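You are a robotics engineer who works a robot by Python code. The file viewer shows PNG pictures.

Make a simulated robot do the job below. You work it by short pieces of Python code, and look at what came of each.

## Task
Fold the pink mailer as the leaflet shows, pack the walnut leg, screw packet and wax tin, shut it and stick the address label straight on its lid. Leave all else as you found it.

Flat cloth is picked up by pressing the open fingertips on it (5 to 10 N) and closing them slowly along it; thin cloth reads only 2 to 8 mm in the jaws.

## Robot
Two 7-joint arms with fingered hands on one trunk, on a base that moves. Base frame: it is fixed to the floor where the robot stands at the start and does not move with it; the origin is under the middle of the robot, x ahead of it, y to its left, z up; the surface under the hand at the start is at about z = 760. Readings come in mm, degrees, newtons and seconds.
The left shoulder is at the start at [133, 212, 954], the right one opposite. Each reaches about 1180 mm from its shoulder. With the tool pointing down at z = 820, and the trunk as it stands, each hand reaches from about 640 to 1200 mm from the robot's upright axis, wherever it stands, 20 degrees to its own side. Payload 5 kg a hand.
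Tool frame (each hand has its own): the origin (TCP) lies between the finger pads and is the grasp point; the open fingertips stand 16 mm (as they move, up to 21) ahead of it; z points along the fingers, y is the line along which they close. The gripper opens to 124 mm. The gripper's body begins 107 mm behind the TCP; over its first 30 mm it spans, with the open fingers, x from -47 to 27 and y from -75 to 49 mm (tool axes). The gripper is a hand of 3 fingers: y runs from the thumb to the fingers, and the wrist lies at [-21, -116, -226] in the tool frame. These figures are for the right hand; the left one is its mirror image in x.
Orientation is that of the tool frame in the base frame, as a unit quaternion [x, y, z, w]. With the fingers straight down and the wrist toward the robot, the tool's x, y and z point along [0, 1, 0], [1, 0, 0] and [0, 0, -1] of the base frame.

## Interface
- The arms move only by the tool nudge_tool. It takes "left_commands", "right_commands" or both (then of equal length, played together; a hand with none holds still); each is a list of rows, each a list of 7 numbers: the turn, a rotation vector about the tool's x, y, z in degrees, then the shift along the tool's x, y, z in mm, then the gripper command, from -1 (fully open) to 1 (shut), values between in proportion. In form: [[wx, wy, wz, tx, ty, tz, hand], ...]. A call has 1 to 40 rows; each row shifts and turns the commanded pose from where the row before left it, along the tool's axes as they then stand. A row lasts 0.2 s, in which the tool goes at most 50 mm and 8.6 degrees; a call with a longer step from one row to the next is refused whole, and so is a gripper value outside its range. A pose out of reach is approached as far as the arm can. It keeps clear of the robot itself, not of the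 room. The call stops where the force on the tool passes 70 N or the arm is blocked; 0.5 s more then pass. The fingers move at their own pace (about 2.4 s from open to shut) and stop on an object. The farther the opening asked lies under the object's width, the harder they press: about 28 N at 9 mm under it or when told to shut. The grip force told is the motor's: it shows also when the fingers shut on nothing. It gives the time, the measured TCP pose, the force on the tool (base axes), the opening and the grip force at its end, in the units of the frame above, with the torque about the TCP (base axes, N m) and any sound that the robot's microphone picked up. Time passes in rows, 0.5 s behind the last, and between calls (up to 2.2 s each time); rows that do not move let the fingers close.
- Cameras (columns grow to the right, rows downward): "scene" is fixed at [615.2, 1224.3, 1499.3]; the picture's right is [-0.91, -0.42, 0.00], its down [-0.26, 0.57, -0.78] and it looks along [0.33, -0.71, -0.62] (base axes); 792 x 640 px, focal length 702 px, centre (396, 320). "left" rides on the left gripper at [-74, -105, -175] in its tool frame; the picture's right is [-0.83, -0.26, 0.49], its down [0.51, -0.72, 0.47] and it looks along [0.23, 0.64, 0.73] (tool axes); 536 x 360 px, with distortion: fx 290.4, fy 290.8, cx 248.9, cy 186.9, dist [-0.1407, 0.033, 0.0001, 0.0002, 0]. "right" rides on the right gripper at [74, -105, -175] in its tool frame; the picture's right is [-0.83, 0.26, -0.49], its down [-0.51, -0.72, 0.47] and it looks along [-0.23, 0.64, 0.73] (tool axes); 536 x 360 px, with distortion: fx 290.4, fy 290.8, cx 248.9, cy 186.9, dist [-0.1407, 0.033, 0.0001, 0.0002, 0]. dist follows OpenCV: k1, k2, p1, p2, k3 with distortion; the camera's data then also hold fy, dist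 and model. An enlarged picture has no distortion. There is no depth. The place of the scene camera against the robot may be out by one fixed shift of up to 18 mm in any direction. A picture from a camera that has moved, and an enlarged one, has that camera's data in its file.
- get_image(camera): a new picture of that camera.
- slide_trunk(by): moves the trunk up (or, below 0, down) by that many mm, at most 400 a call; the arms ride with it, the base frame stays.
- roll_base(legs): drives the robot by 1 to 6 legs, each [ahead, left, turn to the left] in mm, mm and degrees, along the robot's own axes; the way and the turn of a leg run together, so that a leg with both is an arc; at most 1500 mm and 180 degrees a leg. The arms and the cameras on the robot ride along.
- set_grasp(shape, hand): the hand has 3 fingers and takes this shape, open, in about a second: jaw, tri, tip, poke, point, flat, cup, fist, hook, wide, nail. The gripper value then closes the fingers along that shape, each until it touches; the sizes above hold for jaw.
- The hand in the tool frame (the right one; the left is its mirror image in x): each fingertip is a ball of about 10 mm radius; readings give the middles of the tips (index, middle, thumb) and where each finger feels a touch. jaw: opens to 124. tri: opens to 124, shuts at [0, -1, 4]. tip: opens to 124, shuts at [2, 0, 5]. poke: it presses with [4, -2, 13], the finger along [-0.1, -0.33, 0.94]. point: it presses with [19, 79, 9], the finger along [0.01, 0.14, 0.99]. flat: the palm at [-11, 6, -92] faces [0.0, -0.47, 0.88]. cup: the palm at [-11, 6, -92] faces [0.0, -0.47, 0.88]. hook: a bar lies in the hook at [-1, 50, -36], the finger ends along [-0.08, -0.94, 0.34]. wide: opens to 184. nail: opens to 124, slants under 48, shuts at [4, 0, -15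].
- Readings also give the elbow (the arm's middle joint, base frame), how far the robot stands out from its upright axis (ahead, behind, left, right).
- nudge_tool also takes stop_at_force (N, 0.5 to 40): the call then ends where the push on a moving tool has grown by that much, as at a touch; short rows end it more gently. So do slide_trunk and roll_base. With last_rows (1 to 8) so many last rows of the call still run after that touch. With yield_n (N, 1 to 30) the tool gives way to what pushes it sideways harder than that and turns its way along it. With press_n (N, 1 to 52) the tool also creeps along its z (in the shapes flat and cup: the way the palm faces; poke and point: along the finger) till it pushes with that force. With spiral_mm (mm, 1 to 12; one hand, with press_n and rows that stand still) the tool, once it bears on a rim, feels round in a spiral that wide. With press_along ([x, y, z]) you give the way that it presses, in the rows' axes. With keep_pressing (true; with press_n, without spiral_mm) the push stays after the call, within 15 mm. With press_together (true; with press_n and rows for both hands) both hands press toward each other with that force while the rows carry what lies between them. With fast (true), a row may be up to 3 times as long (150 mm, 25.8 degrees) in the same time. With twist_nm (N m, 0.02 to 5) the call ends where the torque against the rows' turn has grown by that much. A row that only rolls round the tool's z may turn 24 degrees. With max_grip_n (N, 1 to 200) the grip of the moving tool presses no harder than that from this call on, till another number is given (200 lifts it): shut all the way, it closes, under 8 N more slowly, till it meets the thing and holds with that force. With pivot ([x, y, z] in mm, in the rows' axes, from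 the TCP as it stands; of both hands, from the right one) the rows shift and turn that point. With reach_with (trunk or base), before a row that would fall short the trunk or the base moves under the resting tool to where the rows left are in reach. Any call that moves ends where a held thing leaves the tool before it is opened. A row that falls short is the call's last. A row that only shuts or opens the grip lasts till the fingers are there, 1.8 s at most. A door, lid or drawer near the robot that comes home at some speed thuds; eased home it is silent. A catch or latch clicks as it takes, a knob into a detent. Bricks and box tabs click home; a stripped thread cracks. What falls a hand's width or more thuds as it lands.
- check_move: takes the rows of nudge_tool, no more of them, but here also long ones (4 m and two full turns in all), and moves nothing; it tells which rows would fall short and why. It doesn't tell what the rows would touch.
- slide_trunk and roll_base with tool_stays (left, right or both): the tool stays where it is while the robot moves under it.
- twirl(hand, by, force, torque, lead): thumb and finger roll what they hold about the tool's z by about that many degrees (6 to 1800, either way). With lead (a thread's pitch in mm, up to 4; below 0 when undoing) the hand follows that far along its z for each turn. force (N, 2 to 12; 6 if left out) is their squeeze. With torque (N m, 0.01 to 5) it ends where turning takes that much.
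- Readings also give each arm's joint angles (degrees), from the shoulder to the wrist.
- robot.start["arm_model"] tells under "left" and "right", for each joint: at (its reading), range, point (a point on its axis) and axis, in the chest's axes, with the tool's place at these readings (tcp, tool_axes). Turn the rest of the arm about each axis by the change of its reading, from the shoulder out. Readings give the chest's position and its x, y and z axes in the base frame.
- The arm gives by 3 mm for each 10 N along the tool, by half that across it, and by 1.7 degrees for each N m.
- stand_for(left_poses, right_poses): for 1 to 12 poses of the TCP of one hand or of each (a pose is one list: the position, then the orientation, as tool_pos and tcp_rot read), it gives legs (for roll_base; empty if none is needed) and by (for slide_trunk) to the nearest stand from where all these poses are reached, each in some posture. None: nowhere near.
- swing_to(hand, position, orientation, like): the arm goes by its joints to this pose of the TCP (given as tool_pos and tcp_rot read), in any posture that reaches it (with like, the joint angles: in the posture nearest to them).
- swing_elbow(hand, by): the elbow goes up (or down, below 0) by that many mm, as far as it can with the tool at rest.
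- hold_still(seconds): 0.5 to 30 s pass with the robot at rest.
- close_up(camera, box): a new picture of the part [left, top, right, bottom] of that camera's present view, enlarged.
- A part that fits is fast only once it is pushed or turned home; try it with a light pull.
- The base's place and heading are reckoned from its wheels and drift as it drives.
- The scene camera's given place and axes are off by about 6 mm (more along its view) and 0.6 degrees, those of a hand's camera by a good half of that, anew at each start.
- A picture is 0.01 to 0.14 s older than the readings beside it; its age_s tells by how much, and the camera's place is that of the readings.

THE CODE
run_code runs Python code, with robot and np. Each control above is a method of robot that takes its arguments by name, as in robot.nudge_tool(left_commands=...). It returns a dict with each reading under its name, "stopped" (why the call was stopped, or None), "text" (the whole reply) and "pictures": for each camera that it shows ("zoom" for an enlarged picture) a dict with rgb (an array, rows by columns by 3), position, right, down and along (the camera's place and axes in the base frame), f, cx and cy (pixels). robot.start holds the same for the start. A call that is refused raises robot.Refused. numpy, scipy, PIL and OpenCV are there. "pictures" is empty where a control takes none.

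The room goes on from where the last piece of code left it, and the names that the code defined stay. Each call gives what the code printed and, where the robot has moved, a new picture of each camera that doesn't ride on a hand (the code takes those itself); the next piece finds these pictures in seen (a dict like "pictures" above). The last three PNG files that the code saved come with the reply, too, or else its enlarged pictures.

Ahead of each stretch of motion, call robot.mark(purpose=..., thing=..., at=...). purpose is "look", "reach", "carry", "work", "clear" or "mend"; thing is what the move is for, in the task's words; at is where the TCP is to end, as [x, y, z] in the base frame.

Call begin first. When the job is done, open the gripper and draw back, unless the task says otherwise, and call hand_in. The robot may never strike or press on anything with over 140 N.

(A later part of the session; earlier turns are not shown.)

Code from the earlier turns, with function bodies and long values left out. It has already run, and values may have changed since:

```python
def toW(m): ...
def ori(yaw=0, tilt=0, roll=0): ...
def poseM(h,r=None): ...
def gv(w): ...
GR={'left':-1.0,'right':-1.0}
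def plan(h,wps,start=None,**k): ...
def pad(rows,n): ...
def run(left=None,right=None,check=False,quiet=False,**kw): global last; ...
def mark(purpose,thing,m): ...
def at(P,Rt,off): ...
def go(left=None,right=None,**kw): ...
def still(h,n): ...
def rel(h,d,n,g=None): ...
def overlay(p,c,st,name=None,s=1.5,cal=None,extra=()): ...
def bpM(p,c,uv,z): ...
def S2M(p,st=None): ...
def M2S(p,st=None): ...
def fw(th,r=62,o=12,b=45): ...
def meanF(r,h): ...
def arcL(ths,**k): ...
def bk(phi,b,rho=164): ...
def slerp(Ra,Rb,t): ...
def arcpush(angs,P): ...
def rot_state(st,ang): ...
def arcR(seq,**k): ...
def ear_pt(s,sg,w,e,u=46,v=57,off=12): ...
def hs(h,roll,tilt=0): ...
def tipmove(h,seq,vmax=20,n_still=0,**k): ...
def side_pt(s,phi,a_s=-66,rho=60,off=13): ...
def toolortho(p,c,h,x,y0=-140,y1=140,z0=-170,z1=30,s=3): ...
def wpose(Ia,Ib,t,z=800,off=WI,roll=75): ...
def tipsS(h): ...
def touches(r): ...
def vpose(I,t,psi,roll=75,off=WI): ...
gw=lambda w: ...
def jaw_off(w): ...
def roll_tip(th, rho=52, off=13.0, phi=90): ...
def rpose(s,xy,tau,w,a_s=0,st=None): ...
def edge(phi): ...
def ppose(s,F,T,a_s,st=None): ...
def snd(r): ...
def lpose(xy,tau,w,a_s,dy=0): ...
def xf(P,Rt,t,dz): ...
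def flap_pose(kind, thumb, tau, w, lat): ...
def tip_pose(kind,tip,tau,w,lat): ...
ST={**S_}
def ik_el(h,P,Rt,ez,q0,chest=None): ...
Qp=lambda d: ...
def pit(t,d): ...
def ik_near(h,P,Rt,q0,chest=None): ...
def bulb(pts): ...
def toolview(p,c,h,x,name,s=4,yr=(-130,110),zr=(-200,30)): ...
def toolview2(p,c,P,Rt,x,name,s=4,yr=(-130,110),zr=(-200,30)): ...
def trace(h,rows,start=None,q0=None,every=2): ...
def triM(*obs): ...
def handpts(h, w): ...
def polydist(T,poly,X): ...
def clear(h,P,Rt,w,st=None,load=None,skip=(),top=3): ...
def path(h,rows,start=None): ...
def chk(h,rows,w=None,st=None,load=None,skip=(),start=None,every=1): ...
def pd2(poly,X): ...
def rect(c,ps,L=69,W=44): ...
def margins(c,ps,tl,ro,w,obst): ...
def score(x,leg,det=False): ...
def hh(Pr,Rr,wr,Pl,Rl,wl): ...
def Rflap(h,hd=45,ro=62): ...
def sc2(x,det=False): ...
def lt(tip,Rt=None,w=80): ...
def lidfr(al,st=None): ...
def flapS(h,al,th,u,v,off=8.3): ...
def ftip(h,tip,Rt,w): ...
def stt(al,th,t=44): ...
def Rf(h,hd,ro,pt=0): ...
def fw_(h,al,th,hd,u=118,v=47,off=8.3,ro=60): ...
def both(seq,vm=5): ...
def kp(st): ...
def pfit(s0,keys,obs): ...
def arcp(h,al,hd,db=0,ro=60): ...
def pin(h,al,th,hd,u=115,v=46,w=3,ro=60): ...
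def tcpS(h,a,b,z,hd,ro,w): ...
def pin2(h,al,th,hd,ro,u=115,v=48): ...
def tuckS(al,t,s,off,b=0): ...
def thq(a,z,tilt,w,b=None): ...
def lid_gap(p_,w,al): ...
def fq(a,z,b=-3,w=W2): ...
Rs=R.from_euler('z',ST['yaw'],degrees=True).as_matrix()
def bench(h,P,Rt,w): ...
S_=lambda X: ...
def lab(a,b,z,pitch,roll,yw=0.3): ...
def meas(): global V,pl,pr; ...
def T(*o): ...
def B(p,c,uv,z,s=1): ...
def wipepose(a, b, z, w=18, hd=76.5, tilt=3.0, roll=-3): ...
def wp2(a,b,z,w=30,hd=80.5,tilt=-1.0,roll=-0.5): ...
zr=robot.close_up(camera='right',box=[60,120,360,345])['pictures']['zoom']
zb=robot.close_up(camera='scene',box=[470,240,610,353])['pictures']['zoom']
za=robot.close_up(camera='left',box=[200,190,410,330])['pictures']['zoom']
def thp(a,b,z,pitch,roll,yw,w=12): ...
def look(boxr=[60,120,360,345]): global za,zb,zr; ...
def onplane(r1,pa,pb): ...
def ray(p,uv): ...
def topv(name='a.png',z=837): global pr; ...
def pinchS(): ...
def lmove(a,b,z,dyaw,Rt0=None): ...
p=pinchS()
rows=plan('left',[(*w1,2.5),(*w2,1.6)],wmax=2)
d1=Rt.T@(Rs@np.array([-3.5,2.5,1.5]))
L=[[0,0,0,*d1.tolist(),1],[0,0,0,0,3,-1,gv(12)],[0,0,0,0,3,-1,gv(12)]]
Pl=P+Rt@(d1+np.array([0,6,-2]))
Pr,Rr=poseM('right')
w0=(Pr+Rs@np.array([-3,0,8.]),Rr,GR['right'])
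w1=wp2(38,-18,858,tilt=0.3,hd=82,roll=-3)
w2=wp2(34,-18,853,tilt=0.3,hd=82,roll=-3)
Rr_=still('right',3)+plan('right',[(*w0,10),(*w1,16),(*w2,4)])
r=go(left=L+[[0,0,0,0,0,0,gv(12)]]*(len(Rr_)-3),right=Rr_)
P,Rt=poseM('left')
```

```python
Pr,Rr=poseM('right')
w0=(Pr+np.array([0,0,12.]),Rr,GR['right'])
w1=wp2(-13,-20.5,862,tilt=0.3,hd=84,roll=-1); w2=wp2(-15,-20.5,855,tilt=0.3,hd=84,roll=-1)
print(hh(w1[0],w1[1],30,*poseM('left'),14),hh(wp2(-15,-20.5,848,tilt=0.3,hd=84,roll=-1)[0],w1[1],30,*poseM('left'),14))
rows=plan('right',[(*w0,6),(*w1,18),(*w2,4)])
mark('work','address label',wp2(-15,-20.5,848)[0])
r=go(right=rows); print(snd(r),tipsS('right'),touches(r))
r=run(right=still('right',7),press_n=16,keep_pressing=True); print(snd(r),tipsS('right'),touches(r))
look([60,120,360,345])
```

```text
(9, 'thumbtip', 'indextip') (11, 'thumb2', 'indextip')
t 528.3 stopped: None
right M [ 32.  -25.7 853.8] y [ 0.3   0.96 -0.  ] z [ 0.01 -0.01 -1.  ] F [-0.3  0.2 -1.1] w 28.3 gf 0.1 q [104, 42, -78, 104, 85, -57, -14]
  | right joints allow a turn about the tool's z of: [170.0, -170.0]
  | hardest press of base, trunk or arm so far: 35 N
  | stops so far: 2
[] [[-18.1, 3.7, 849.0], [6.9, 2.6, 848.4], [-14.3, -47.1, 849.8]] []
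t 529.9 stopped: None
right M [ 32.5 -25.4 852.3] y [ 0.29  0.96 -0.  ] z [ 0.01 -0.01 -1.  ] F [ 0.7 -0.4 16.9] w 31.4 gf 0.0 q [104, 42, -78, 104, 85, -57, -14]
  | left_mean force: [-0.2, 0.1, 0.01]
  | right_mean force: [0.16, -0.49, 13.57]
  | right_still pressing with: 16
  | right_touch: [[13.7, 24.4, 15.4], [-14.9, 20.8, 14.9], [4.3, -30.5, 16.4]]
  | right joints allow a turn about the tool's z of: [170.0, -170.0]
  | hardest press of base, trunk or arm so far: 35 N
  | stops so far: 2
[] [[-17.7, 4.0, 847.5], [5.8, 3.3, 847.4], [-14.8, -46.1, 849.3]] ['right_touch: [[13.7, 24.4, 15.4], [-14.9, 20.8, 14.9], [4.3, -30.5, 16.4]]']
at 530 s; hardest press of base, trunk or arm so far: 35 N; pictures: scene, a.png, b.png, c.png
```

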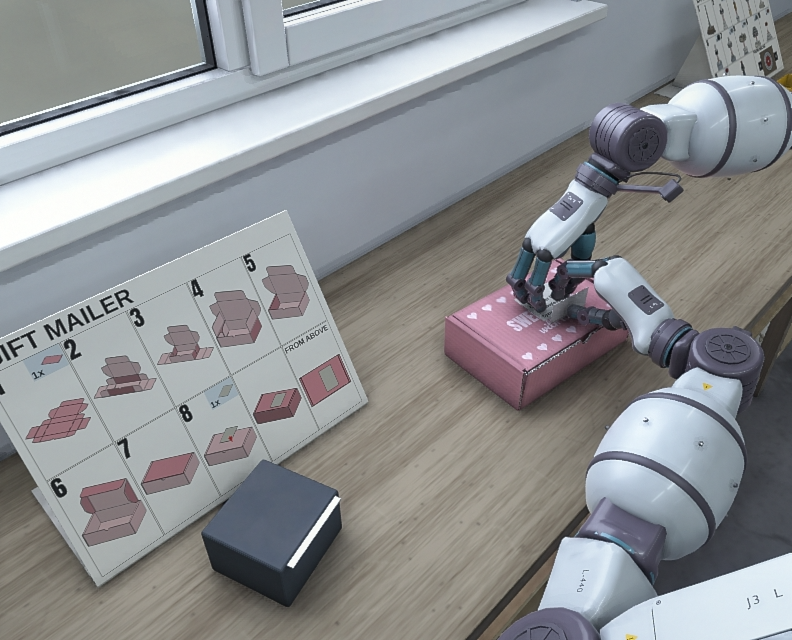

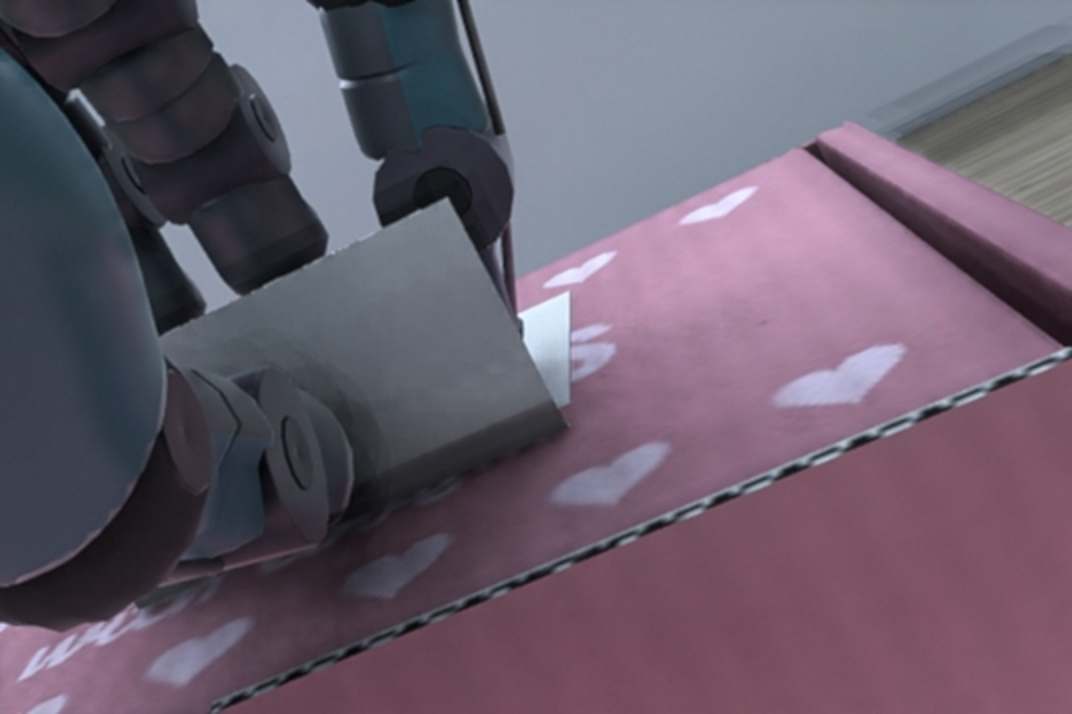

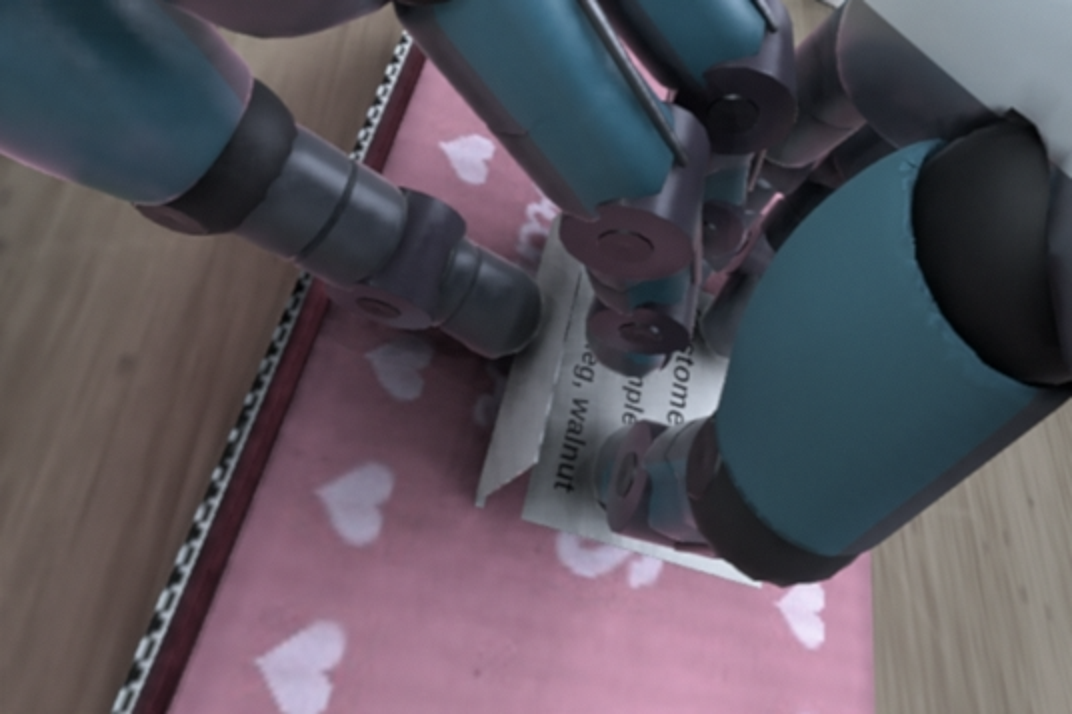

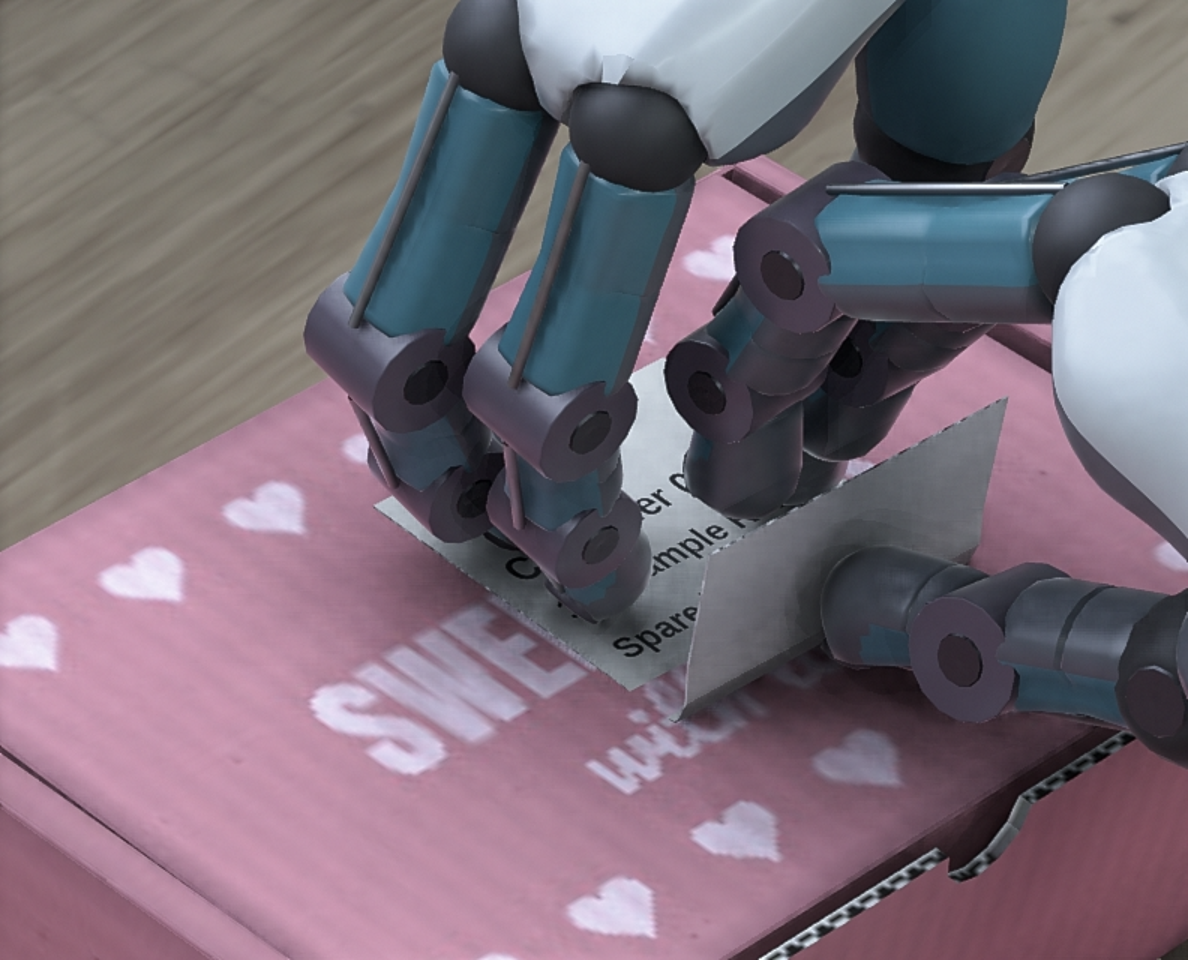

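```python
P,Rt=poseM('left')
goal=P+Rs@np.array([-44,-3,9.])
mark('clear','address label',goal)
r=run(left=rel('left',goal-P,9),stop_at_force=6); print(snd(r),tipsS('left'),touches(r))
look([60,120,360,345])
```

```text
t 532.2 stopped: None
left M [-50.7 -15.2 877.2] y [ 0.62 -0.04  0.78] z [ 0.78 -0.13 -0.62] F [ 0.   0.2 -0.7] w 11.0 gf 0.0 q [71, 39, -79, 134, -40, -80, 83]
  | right_still pressing with: 16
  | right_touch: [[14.1, 25.2, 15.9], [-13.1, 21.0, 16.2], [4.8, -30.2, 15.8]]
  | left joints allow a turn about the tool's z of: [330.0, -130.0]
  | hardest press of base, trunk or arm so far: 35 N
  | stops so far: 2
[] [[-81.1, -35.1, 887.0], [-82.4, -9.8, 885.2], [-102.5, -28.0, 861.4]] ['right_touch: [[14.1, 25.2, 15.9], [-13.1, 21.0, 16.2], [4.8, -30.2, 15.8]]']
at 532 s; hardest press of base, trunk or arm so far: 35 N; pictures: scene, a.png, b.png, c.png
```

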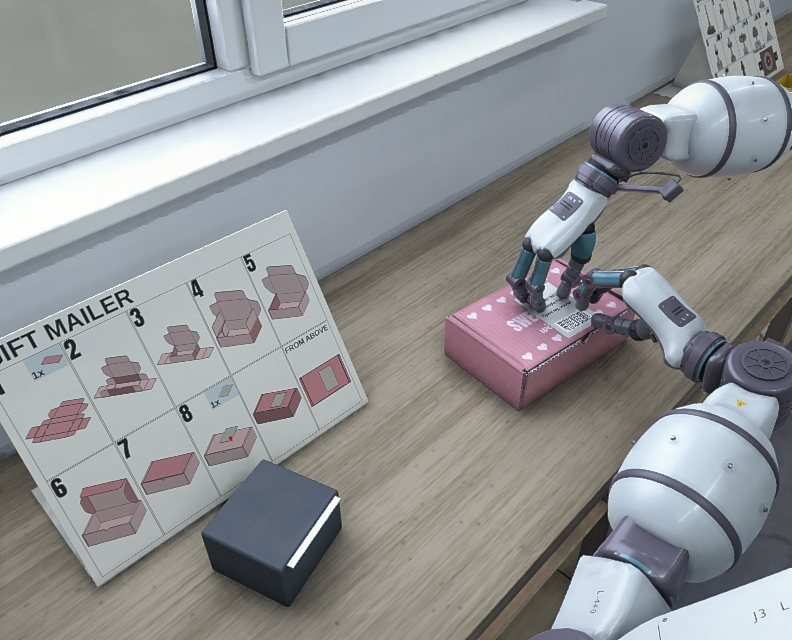

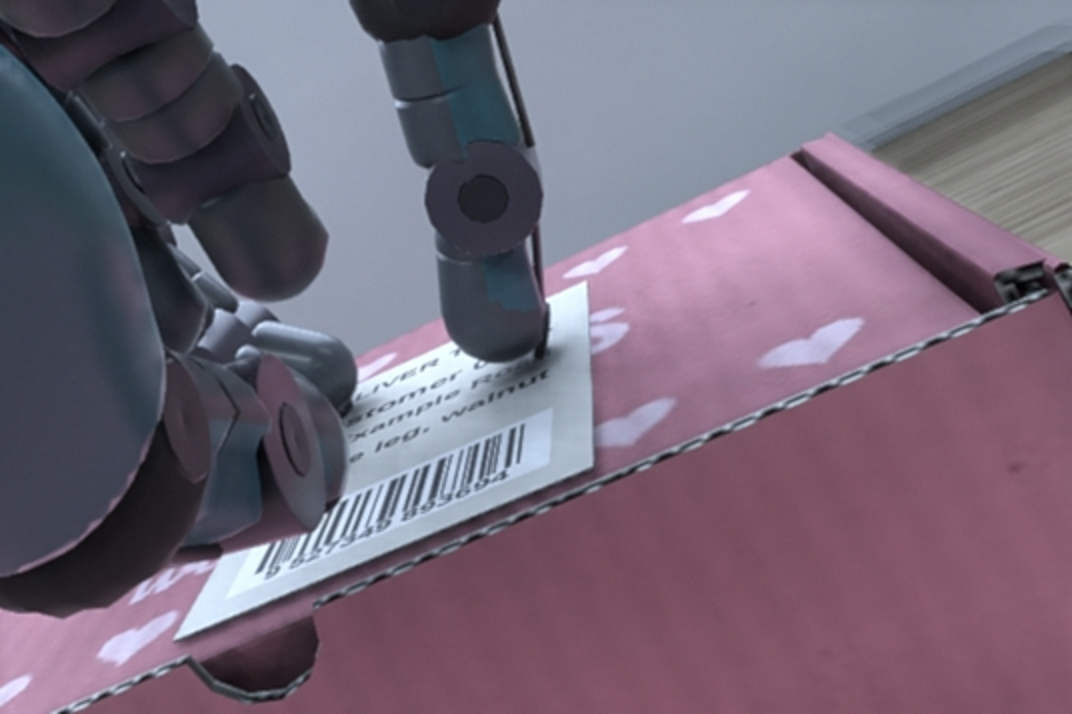

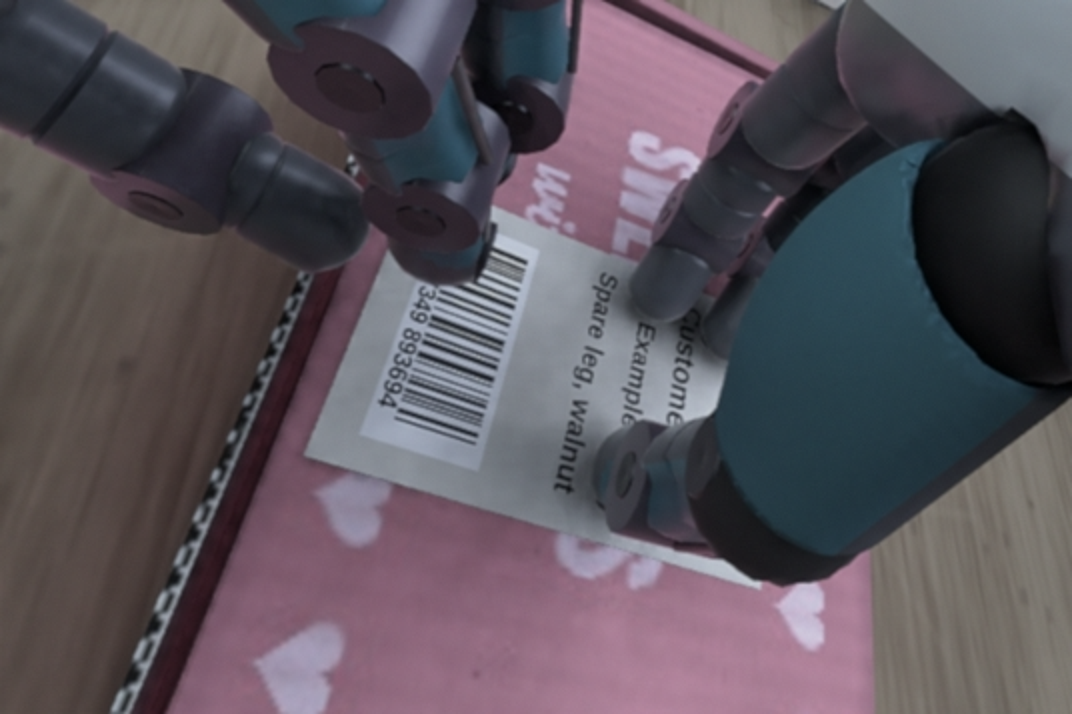

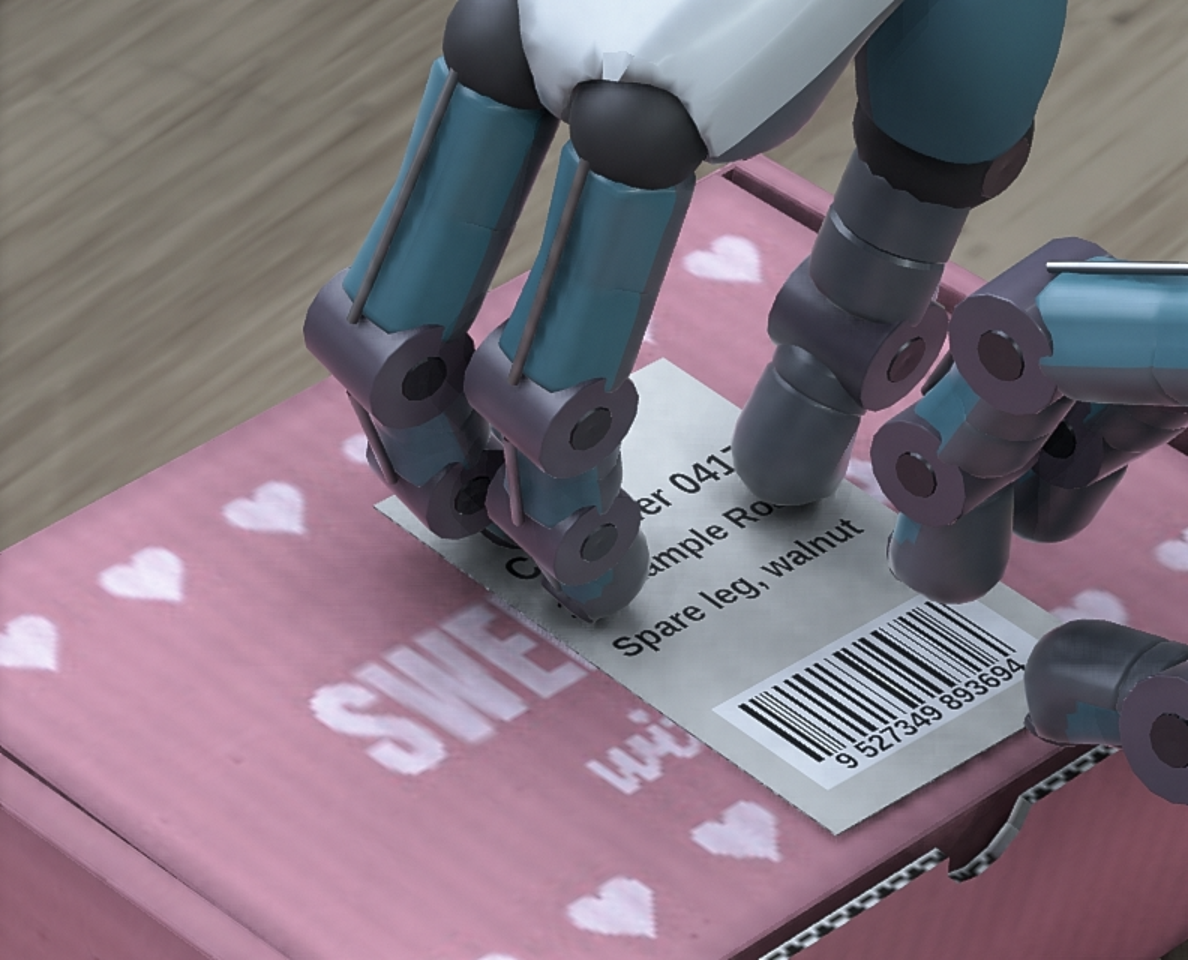

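```python
FLs=B(zb,'scene',(373,508),837,1.5); FRs=B(zb,'scene',(664,359),837,1.5); NLs=B(zb,'scene',(835,836),835.5,1.5)
print(FLs,FRs,NLs,T((zr,'right',(304,455),2),(za,'left',(594,467),2)),T((zr,'right',(761,587),2),(za,'left',(587,281),2),(zb,'scene',(664,359),1.5)))
Cl=(FRs+NLs)/2; yl=np.degrees(np.arctan2(*(FLs-NLs)[[1,0]])); print(Cl,yl)
h1=B(zb,'scene',(25,640),838,1.5); h2=B(zb,'scene',(723,259),838,1.5); print('lid yaw',np.degrees(np.arctan2((h2-h1)[0],-(h2-h1)[1])))
P,Rt=poseM('left')
Rl=ori(-8,90-42)
WL=[(P+Rs@np.array([-25,15,25.]),Rt,gv(12),20),(np.array([-120,110,965.]),Rl,-1,35)]
Lr=plan('left',WL); print(len(Lr)); trace('left',Lr); run(left=Lr,check=True)
for P_,R_,w_ in path('left',Lr): print(bench('left',P_,R_,w_),clear('left',P_,R_,w_,top=1))
```

```text
[ 27.1  21.1 837. ] [ 31.1 -55.6 837. ] [-88.2  16.3 835.5] (array([-82.3, -62.1, 831.2]), [0.1, 0.1]) (array([ 32.9, -56.4, 835.2]), [0.8, 1.0, 0.8])
[-28.55 -19.65 836.25] 2.3838770830768277
lid yaw 4.939215542126199
6
0 [-61.  -5. 890.] [ 71.  41. -78. 137. -40. -81.  82.] 0.0 el [-345.  488.  879.] (array([-311.,  257.,  898.]), 184)
2 [-84.  31. 918.] [ 72.  46. -77. 144. -36. -82.  80.] 0.0 el [-360.  524.  905.] (array([-329.,  293.,  928.]), 218)
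4 [-108.   84.  949.] [  95.   54. -100.  144.  -34.  -85.   96.] 49.3 el [-321.  568. 1027.] (array([-304.,  338.,  987.]), 254)
5 [-120.  110.  965.] [ 108.   57. -113.  144.  -34.  -83.  104.] 72.7 el [-323.  589. 1091.] (array([-300.,  367., 1019.]), 281)
left hand would fall short: row 4, 5, 6 (row 4: joint 4 at its end (1 is at the shoulder); short by 31.0 mm and 1.0 degrees; the last pose is in reach with the trunk moved by 100.0 mm; with reach_with the robot looks for a place from which the rows are in reach)
left fingertips at the last pose, as now bent (base frame): [[678.0, 494.0, 973.0], [690.0, 515.0, 973.0], [663.0, 512.0, 950.0]]
((106, 'thumbtip'), (421, 'middletip')) [(38, 'f', 'thumbtip')]
((118, 'thumbtip'), (415, 'middletip')) [(56, 'f', 'thumbtip')]
((123, 'thumbtip'), (397, 'middletip')) [(78, 'f', 'thumbtip')]
((128, 'thumbtip'), (381, 'middletip')) [(103, 'f', 'thumbtip')]
((134, 'thumbtip'), (369, 'middletip')) [(129, 'f', 'thumbtip')]
((140, 'thumbtip'), (355, 'thumbtip')) [(156, 'f', 'thumbtip')]
at 532 s; hardest press of base, trunk or arm so far: 35 N; pictures: scene
```

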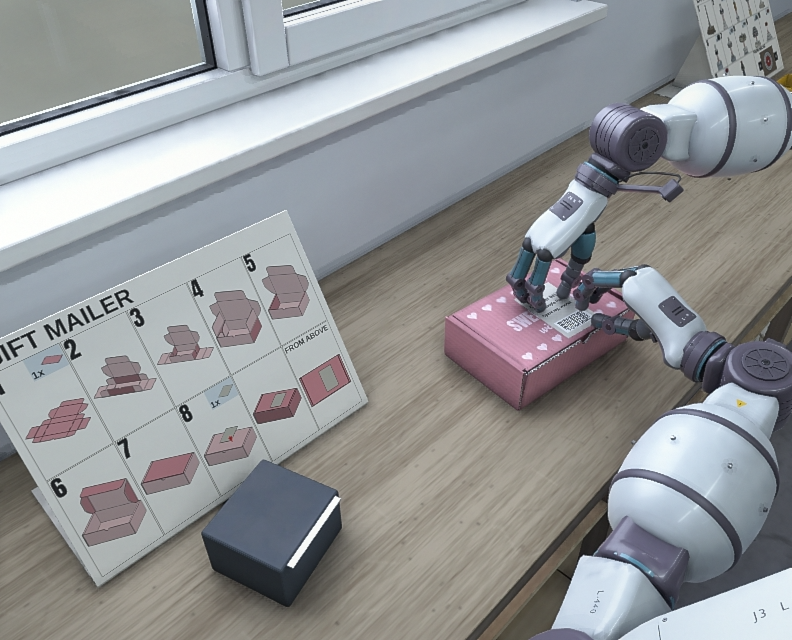

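```python
P,Rt=poseM('left')
Rl=ori(-35,90-42)
WL=[(P+Rs@np.array([-15,25,25.]),slerp(Rt,Rl,0.15),gv(12),25),(np.array([-70,170,965.]),Rl,-1,38)]
Lr=plan('left',WL); print(len(Lr)); trace('left',Lr)
yL=2.8; CL=np.array([-28.0,-20.0])
def pat(u,v,z,w):
    c,s=np.cos(np.radians(yL)),np.sin(np.radians(yL)); a,b=CL+np.array([c*u-s*v,s*u+c*v])
    hd=90+yL-np.degrees(np.arctan2(8.5,w+20))
    Rt=ori(ST['yaw']+hd,0.3,-1); return (at(S2M([a,b,z]),Rt,(4.5,-2,4)),Rt,gv(w))
Pr,Rr=poseM('right')
Rr_=still('right',2)+plan('right',[(Pr+np.array([0,0,14.]),Rr,GR['right'],7),(*pat(-20,0,860,30),18),(*pat(-21,0,855.5,30),5)])
run(left=Lr,right=Rr_,check=True); trace('right',Rr_)
for (P_,R_,w_),(Q_,S_,v_) in zip(path('left',pad(Lr,9)),path('right',pad(Rr_,9))): print(bench('left',P_,R_,w_),clear('left',P_,R_,w_,top=1),hh(Q_,S_,v_,P_,R_,w_))
```

```text
7
0 [-56.  -1. 890.] [ 72.  42. -78. 137. -38. -78.  83.] 0.0 el [-347.  501.  890.] (array([-308.,  270.,  904.]), 186)
2 [-62.  44. 915.] [ 75.  54. -76. 142. -32. -67.  86.] 0.0 el [-379.  570.  952.] (array([-321.,  343.,  950.]), 230)
4 [-66. 107. 940.] [ 78.  70. -74. 143. -27. -46.  92.] 0.0 el [-448.  641. 1043.] (array([-345.,  433., 1012.]), 296)
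6 [-70. 170. 965.] [ 79.  83. -69. 140. -31. -23. 104.] 0.0 el [-521.  674. 1119.] (array([-370.,  502., 1067.]), 356)
every row is in reach
left fingertips at the last pose, as now bent (base frame): [[738.0, 530.0, 973.0], [758.0, 544.0, 973.0], [733.0, 554.0, 950.0]]
right fingertips at the last pose, as now bent (base frame): [[745.0, 369.0, 845.0], [763.0, 354.0, 845.0], [719.0, 325.0, 846.0]]
0 [ 33. -25. 853.] [104.  42. -78. 104.  85. -57. -14.] 0.0 el [-229. -511. 1063.] (array([ -86., -325., 1067.]), 307)
2 [ 33. -25. 860.] [104.  42. -78. 104.  85. -57. -14.] 0.0 el [-228. -511. 1066.] (array([ -85., -325., 1072.]), 312)
4 [ 17. -22. 865.] [104.  42. -78. 107.  84. -57. -11.] 0.0 el [-232. -516. 1068.] (array([ -96., -325., 1076.]), 316)
6 [  0. -18. 860.] [104.  43. -79. 110.  81. -56.  -8.] 0.0 el [-236. -521. 1065.] (array([-107., -325., 1072.]), 312)
((106, 'thumbtip'), (415, 'flange')) [(35, 'f', 'thumbtip')] (54, 'thumb1', 'index2')
((118, 'thumbtip'), (403, 'flange')) [(50, 'f', 'thumbtip')] (55, 'palm', 'middle2')
((122, 'thumbtip'), (369, 'flange')) [(62, 'f', 'thumbtip')] (55, 'palm', 'index2')
((126, 'thumbtip'), (337, 'flange')) [(76, 'f', 'thumbtip')] (61, 'palm', 'indextip')
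((131, 'thumbtip'), (309, 'flange')) [(91, 'f', 'thumbtip')] (61, 'palm', 'indextip')
((135, 'thumbtip'), (285, 'flange')) [(106, 'f', 'thumbtip')] (74, 'palm', 'indextip')
((140, 'thumbtip'), (261, 'thumbtip')) [(127, 'oL', 'thumbtip')] (103, 'palm', 'indextip')
((140, 'thumbtip'), (261, 'thumbtip')) [(127, 'oL', 'thumbtip')] (103, 'palm', 'indextip')
((140, 'thumbtip'), (261, 'thumbtip')) [(127, 'oL', 'thumbtip')] (103, 'palm', 'indextip')
at 532 s; hardest press of base, trunk or arm so far: 35 N; pictures: scene
```

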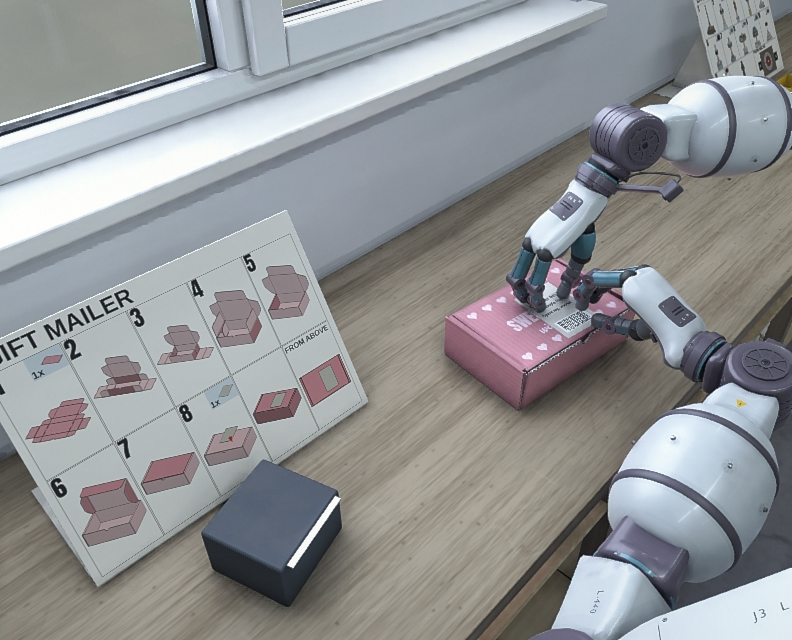

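```python
for i in range(2,len(Lr)): Lr[i][6]=-1
mark('work','address label',pat(-21,0,848,30)[0])
r=go(left=Lr,right=Rr_); print(snd(r),tipsS('right'),touches(r))
r=run(right=still('right',6),press_n=12); print(snd(r),tipsS('right'),touches(r))
zb=robot.close_up(camera='scene',box=[470,260,620,381])['pictures']['zoom']; overlay(zb,'scene',None,'c.png',s=1.5)
```

```text
t 534.1 stopped: None
left M [-70.9 168.8 964.9] y [ 0.55 -0.38  0.74] z [ 0.61 -0.42 -0.67] F [-0.5 -0.5  0. ] w 97.3 gf 0.2 q [78, 82, -68, 140, -30, -23, 103]
right M [ 2.000e-01 -1.960e+01  8.517e+02] y [ 0.31  0.95 -0.01] z [ 0.02 -0.01 -1.  ] F [-1.3  0.5  3.3] w 30.4 gf 0.1 q [103, 43, -79, 110, 81, -57, -8]
  | right_touch: [[13.7, 25.9, 15.9], -, [5.3, -31.0, 16.7]]
  | left joints allow a turn about the tool's z of: [230.0, -20.0]
  | right joints allow a turn about the tool's z of: [160.0, -170.0]
  | hardest press of base, trunk or arm so far: 35 N
  | stops so far: 2
[] [[-48.9, 5.0, 846.3], [-26.5, 1.8, 847.0], [-47.3, -47.4, 848.1]] ['right_touch: [[13.7, 25.9, 15.9], -, [5.3, -31.0, 16.7]]']
t 535.6 stopped: None
right M [-4.000e-01 -1.930e+01  8.518e+02] y [0.31 0.95 0.  ] z [ 0.02 -0.01 -1.  ] F [ 0.9  0.  13. ] w 28.9 gf 0.0 q [103, 43, -78, 110, 81, -56, -8]
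  | left_mean force: [-0.18, -0.16, -0.17]
  | right_mean force: [-0.57, 1.02, 10.21]
  | right_touch: [[12.3, 24.8, 15.8], -, [4.8, -30.7, 16.8]]
  | right joints allow a turn about the tool's z of: [160.0, -170.0]
  | hardest press of base, trunk or arm so far: 35 N
  | stops so far: 2
[] [[-49.9, 4.0, 846.6], [-27.1, 2.0, 847.3], [-47.9, -47.1, 848.0]] ['right_touch: [[12.3, 24.8, 15.8], -, [4.8, -30.7, 16.8]]']
at 536 s; hardest press of base, trunk or arm so far: 35 N; pictures: scene, c.png
```

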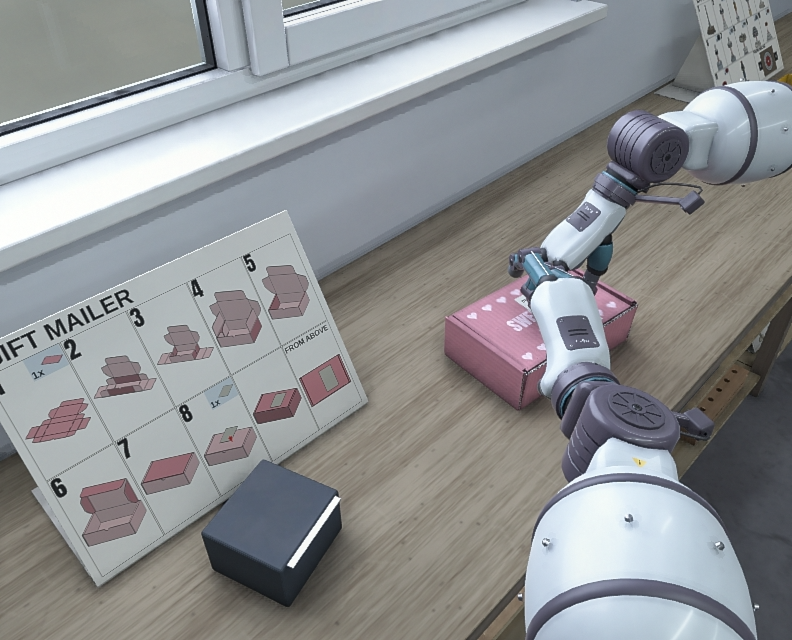

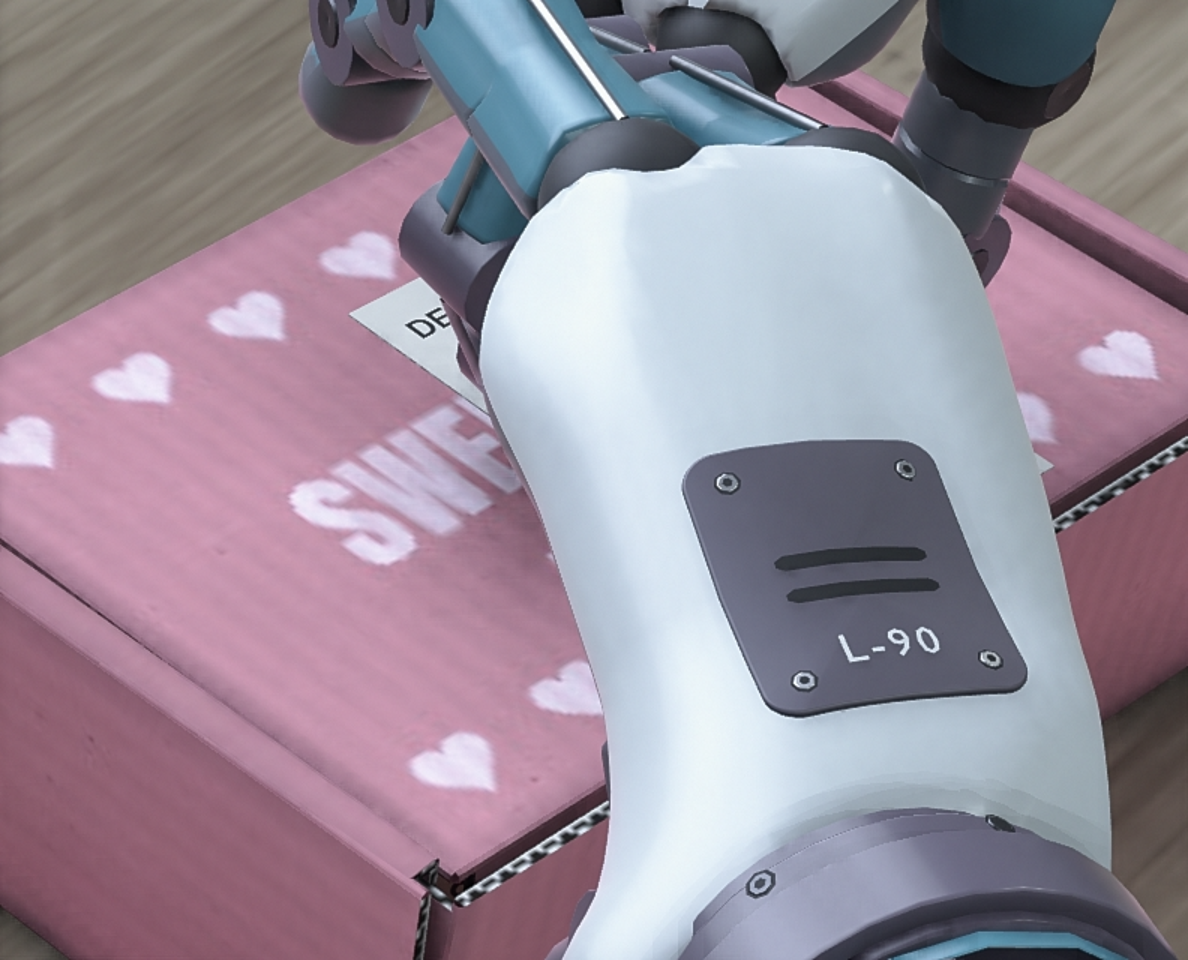

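```python
def dopat(u,zc,w,n=6,F=12):
    Pr,Rr=poseM('right')
    rows=plan('right',[(Pr+np.array([0,0,13.]),Rr,GR['right'],7),(*pat(u,0,zc+13,w),18),(*pat(u,0,zc+7.5,w),6)])
    for x in rows[2:]: x[6]=gv(w)
    mark('work','address label',pat(u,0,zc,w)[0])
    r=go(right=rows,quiet=True); print('hop',r['stopped'],snd(r),tipsS('right'),r['right_ft_force'])
    r=run(right=still('right',n),press_n=F,quiet=True); print('  press',r['stopped'],snd(r),tipsS('right'),r['right_ft_force'],r['right_gripper_width'],touches(r))
dopat(-47,846.5,30)
dopat(-42,847,6)
za=robot.close_up(camera='left',box=[180,130,420,290])['pictures']['zoom']; overlay(za,'left',None,'a.png',s=2)
zr=robot.close_up(camera='right',box=[100,120,400,345])['pictures']['zoom']; overlay(zr,'right',None,'b.png',s=2)
```

```text
hop None [] [[-75.3, 5.0, 844.2], [-51.9, 1.7, 844.8], [-72.7, -47.4, 845.7]] [-0.4, -0.1, 1.7]
  press None [] [[-76.4, 4.4, 845.4], [-53.2, 2.5, 845.9], [-74.1, -45.6, 845.8]] [0.3, -0.9, 13.3] 27.9 ['right_touch: [[12.5, 25.0, 15.6], -, [5.0, -30.1, 15.8]]']
hop None [] [[-68.2, -8.0, 850.2], [-44.8, -11.8, 849.3], [-66.9, -34.3, 850.7]] [0.6, 0.3, -0.9]
  press None [] [[-68.7, -8.2, 845.9], [-43.8, -14.5, 845.9], [-66.1, -35.4, 846.9]] [-2.4, -1.7, 12.7] 4.1 ['right_touch: [-, -, [5.3, -17.8, 17.0]]']
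at 543 s; hardest press of base, trunk or arm so far: 35 N; pictures: scene, a.png, b.png
```

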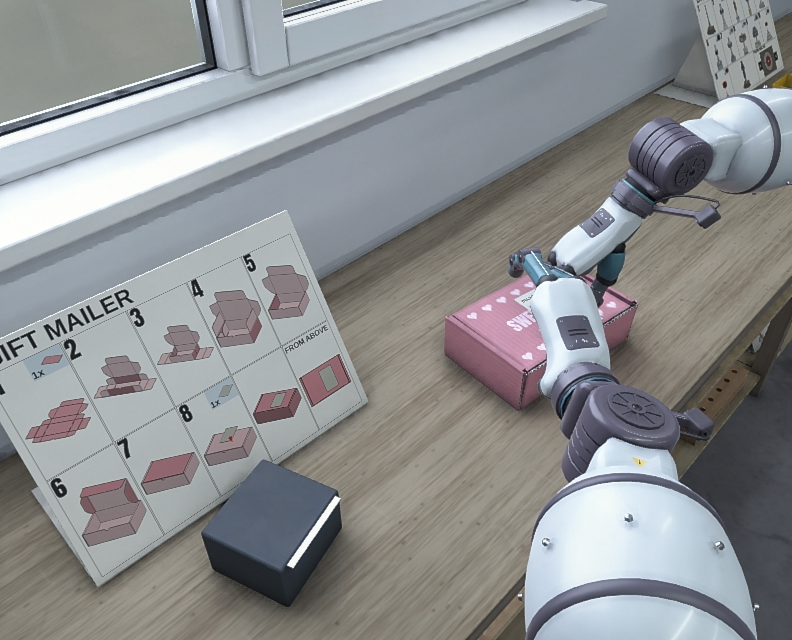

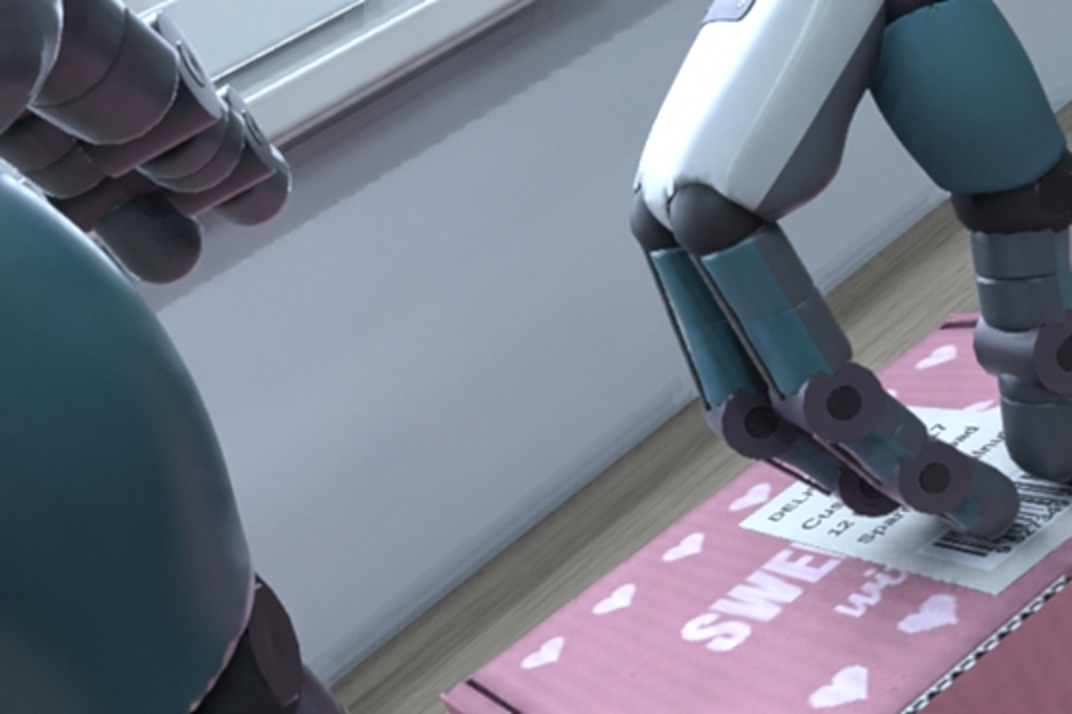

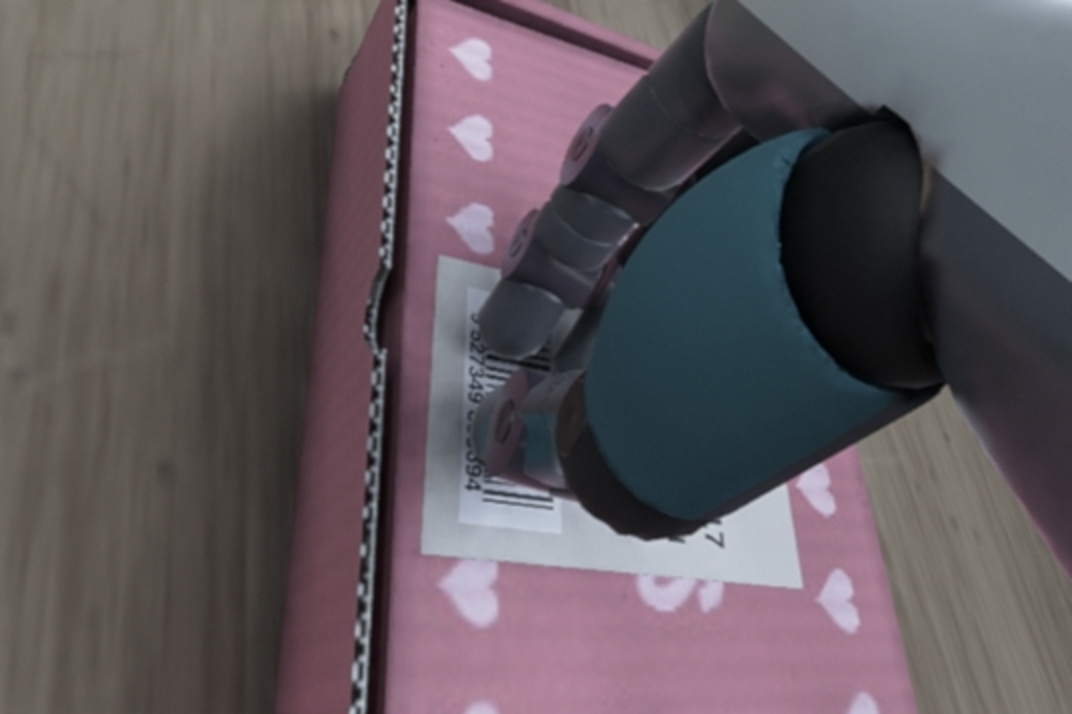

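```python
def pat(u,v,z,w):
    v=v-9
    c,s=np.cos(np.radians(yL)),np.sin(np.radians(yL)); a,b=CL+np.array([c*u-s*v,s*u+c*v])
    hd=90+yL-np.degrees(np.arctan2(8.5,w+20))
    Rt=ori(ST['yaw']+hd,-2.5,-0.5); return (at(S2M([a,b,z]),Rt,(4.5,-2,4)),Rt,gv(w))
dopat(-26,846.5,6)
dopat(21,848,6)
zr=robot.close_up(camera='right',box=[60,120,360,345])['pictures']['zoom']; overlay(zr,'right',None,'b.png',s=2)
```

```text
hop None [] [[-55.6, -15.1, 844.8], [-31.4, -20.5, 844.8], [-53.6, -41.3, 847.7]] [-0.2, 0.9, 1.1]
  press None [] [[-55.3, -16.7, 844.9], [-32.0, -21.5, 845.4], [-53.9, -41.2, 847.4]] [0.2, 1.5, 11.5] 6.2 ['right_touch: [[14.0, 11.8, 16.3], [-10.9, 9.1, 15.1], -]']
hop None [] [[-4.3, -13.1, 847.4], [17.1, -20.4, 848.4], [-3.7, -40.7, 850.8]] [0.0, 0.1, -0.7]
  press None [] [[-5.4, -13.9, 847.6], [18.9, -19.1, 846.7], [-3.7, -39.6, 850.2]] [2.5, 0.6, 12.7] 7.0 ['right_touch: [[13.0, 11.0, 15.7], -, -]']
at 549 s; hardest press of base, trunk or arm so far: 35 N; pictures: scene, b.png
```

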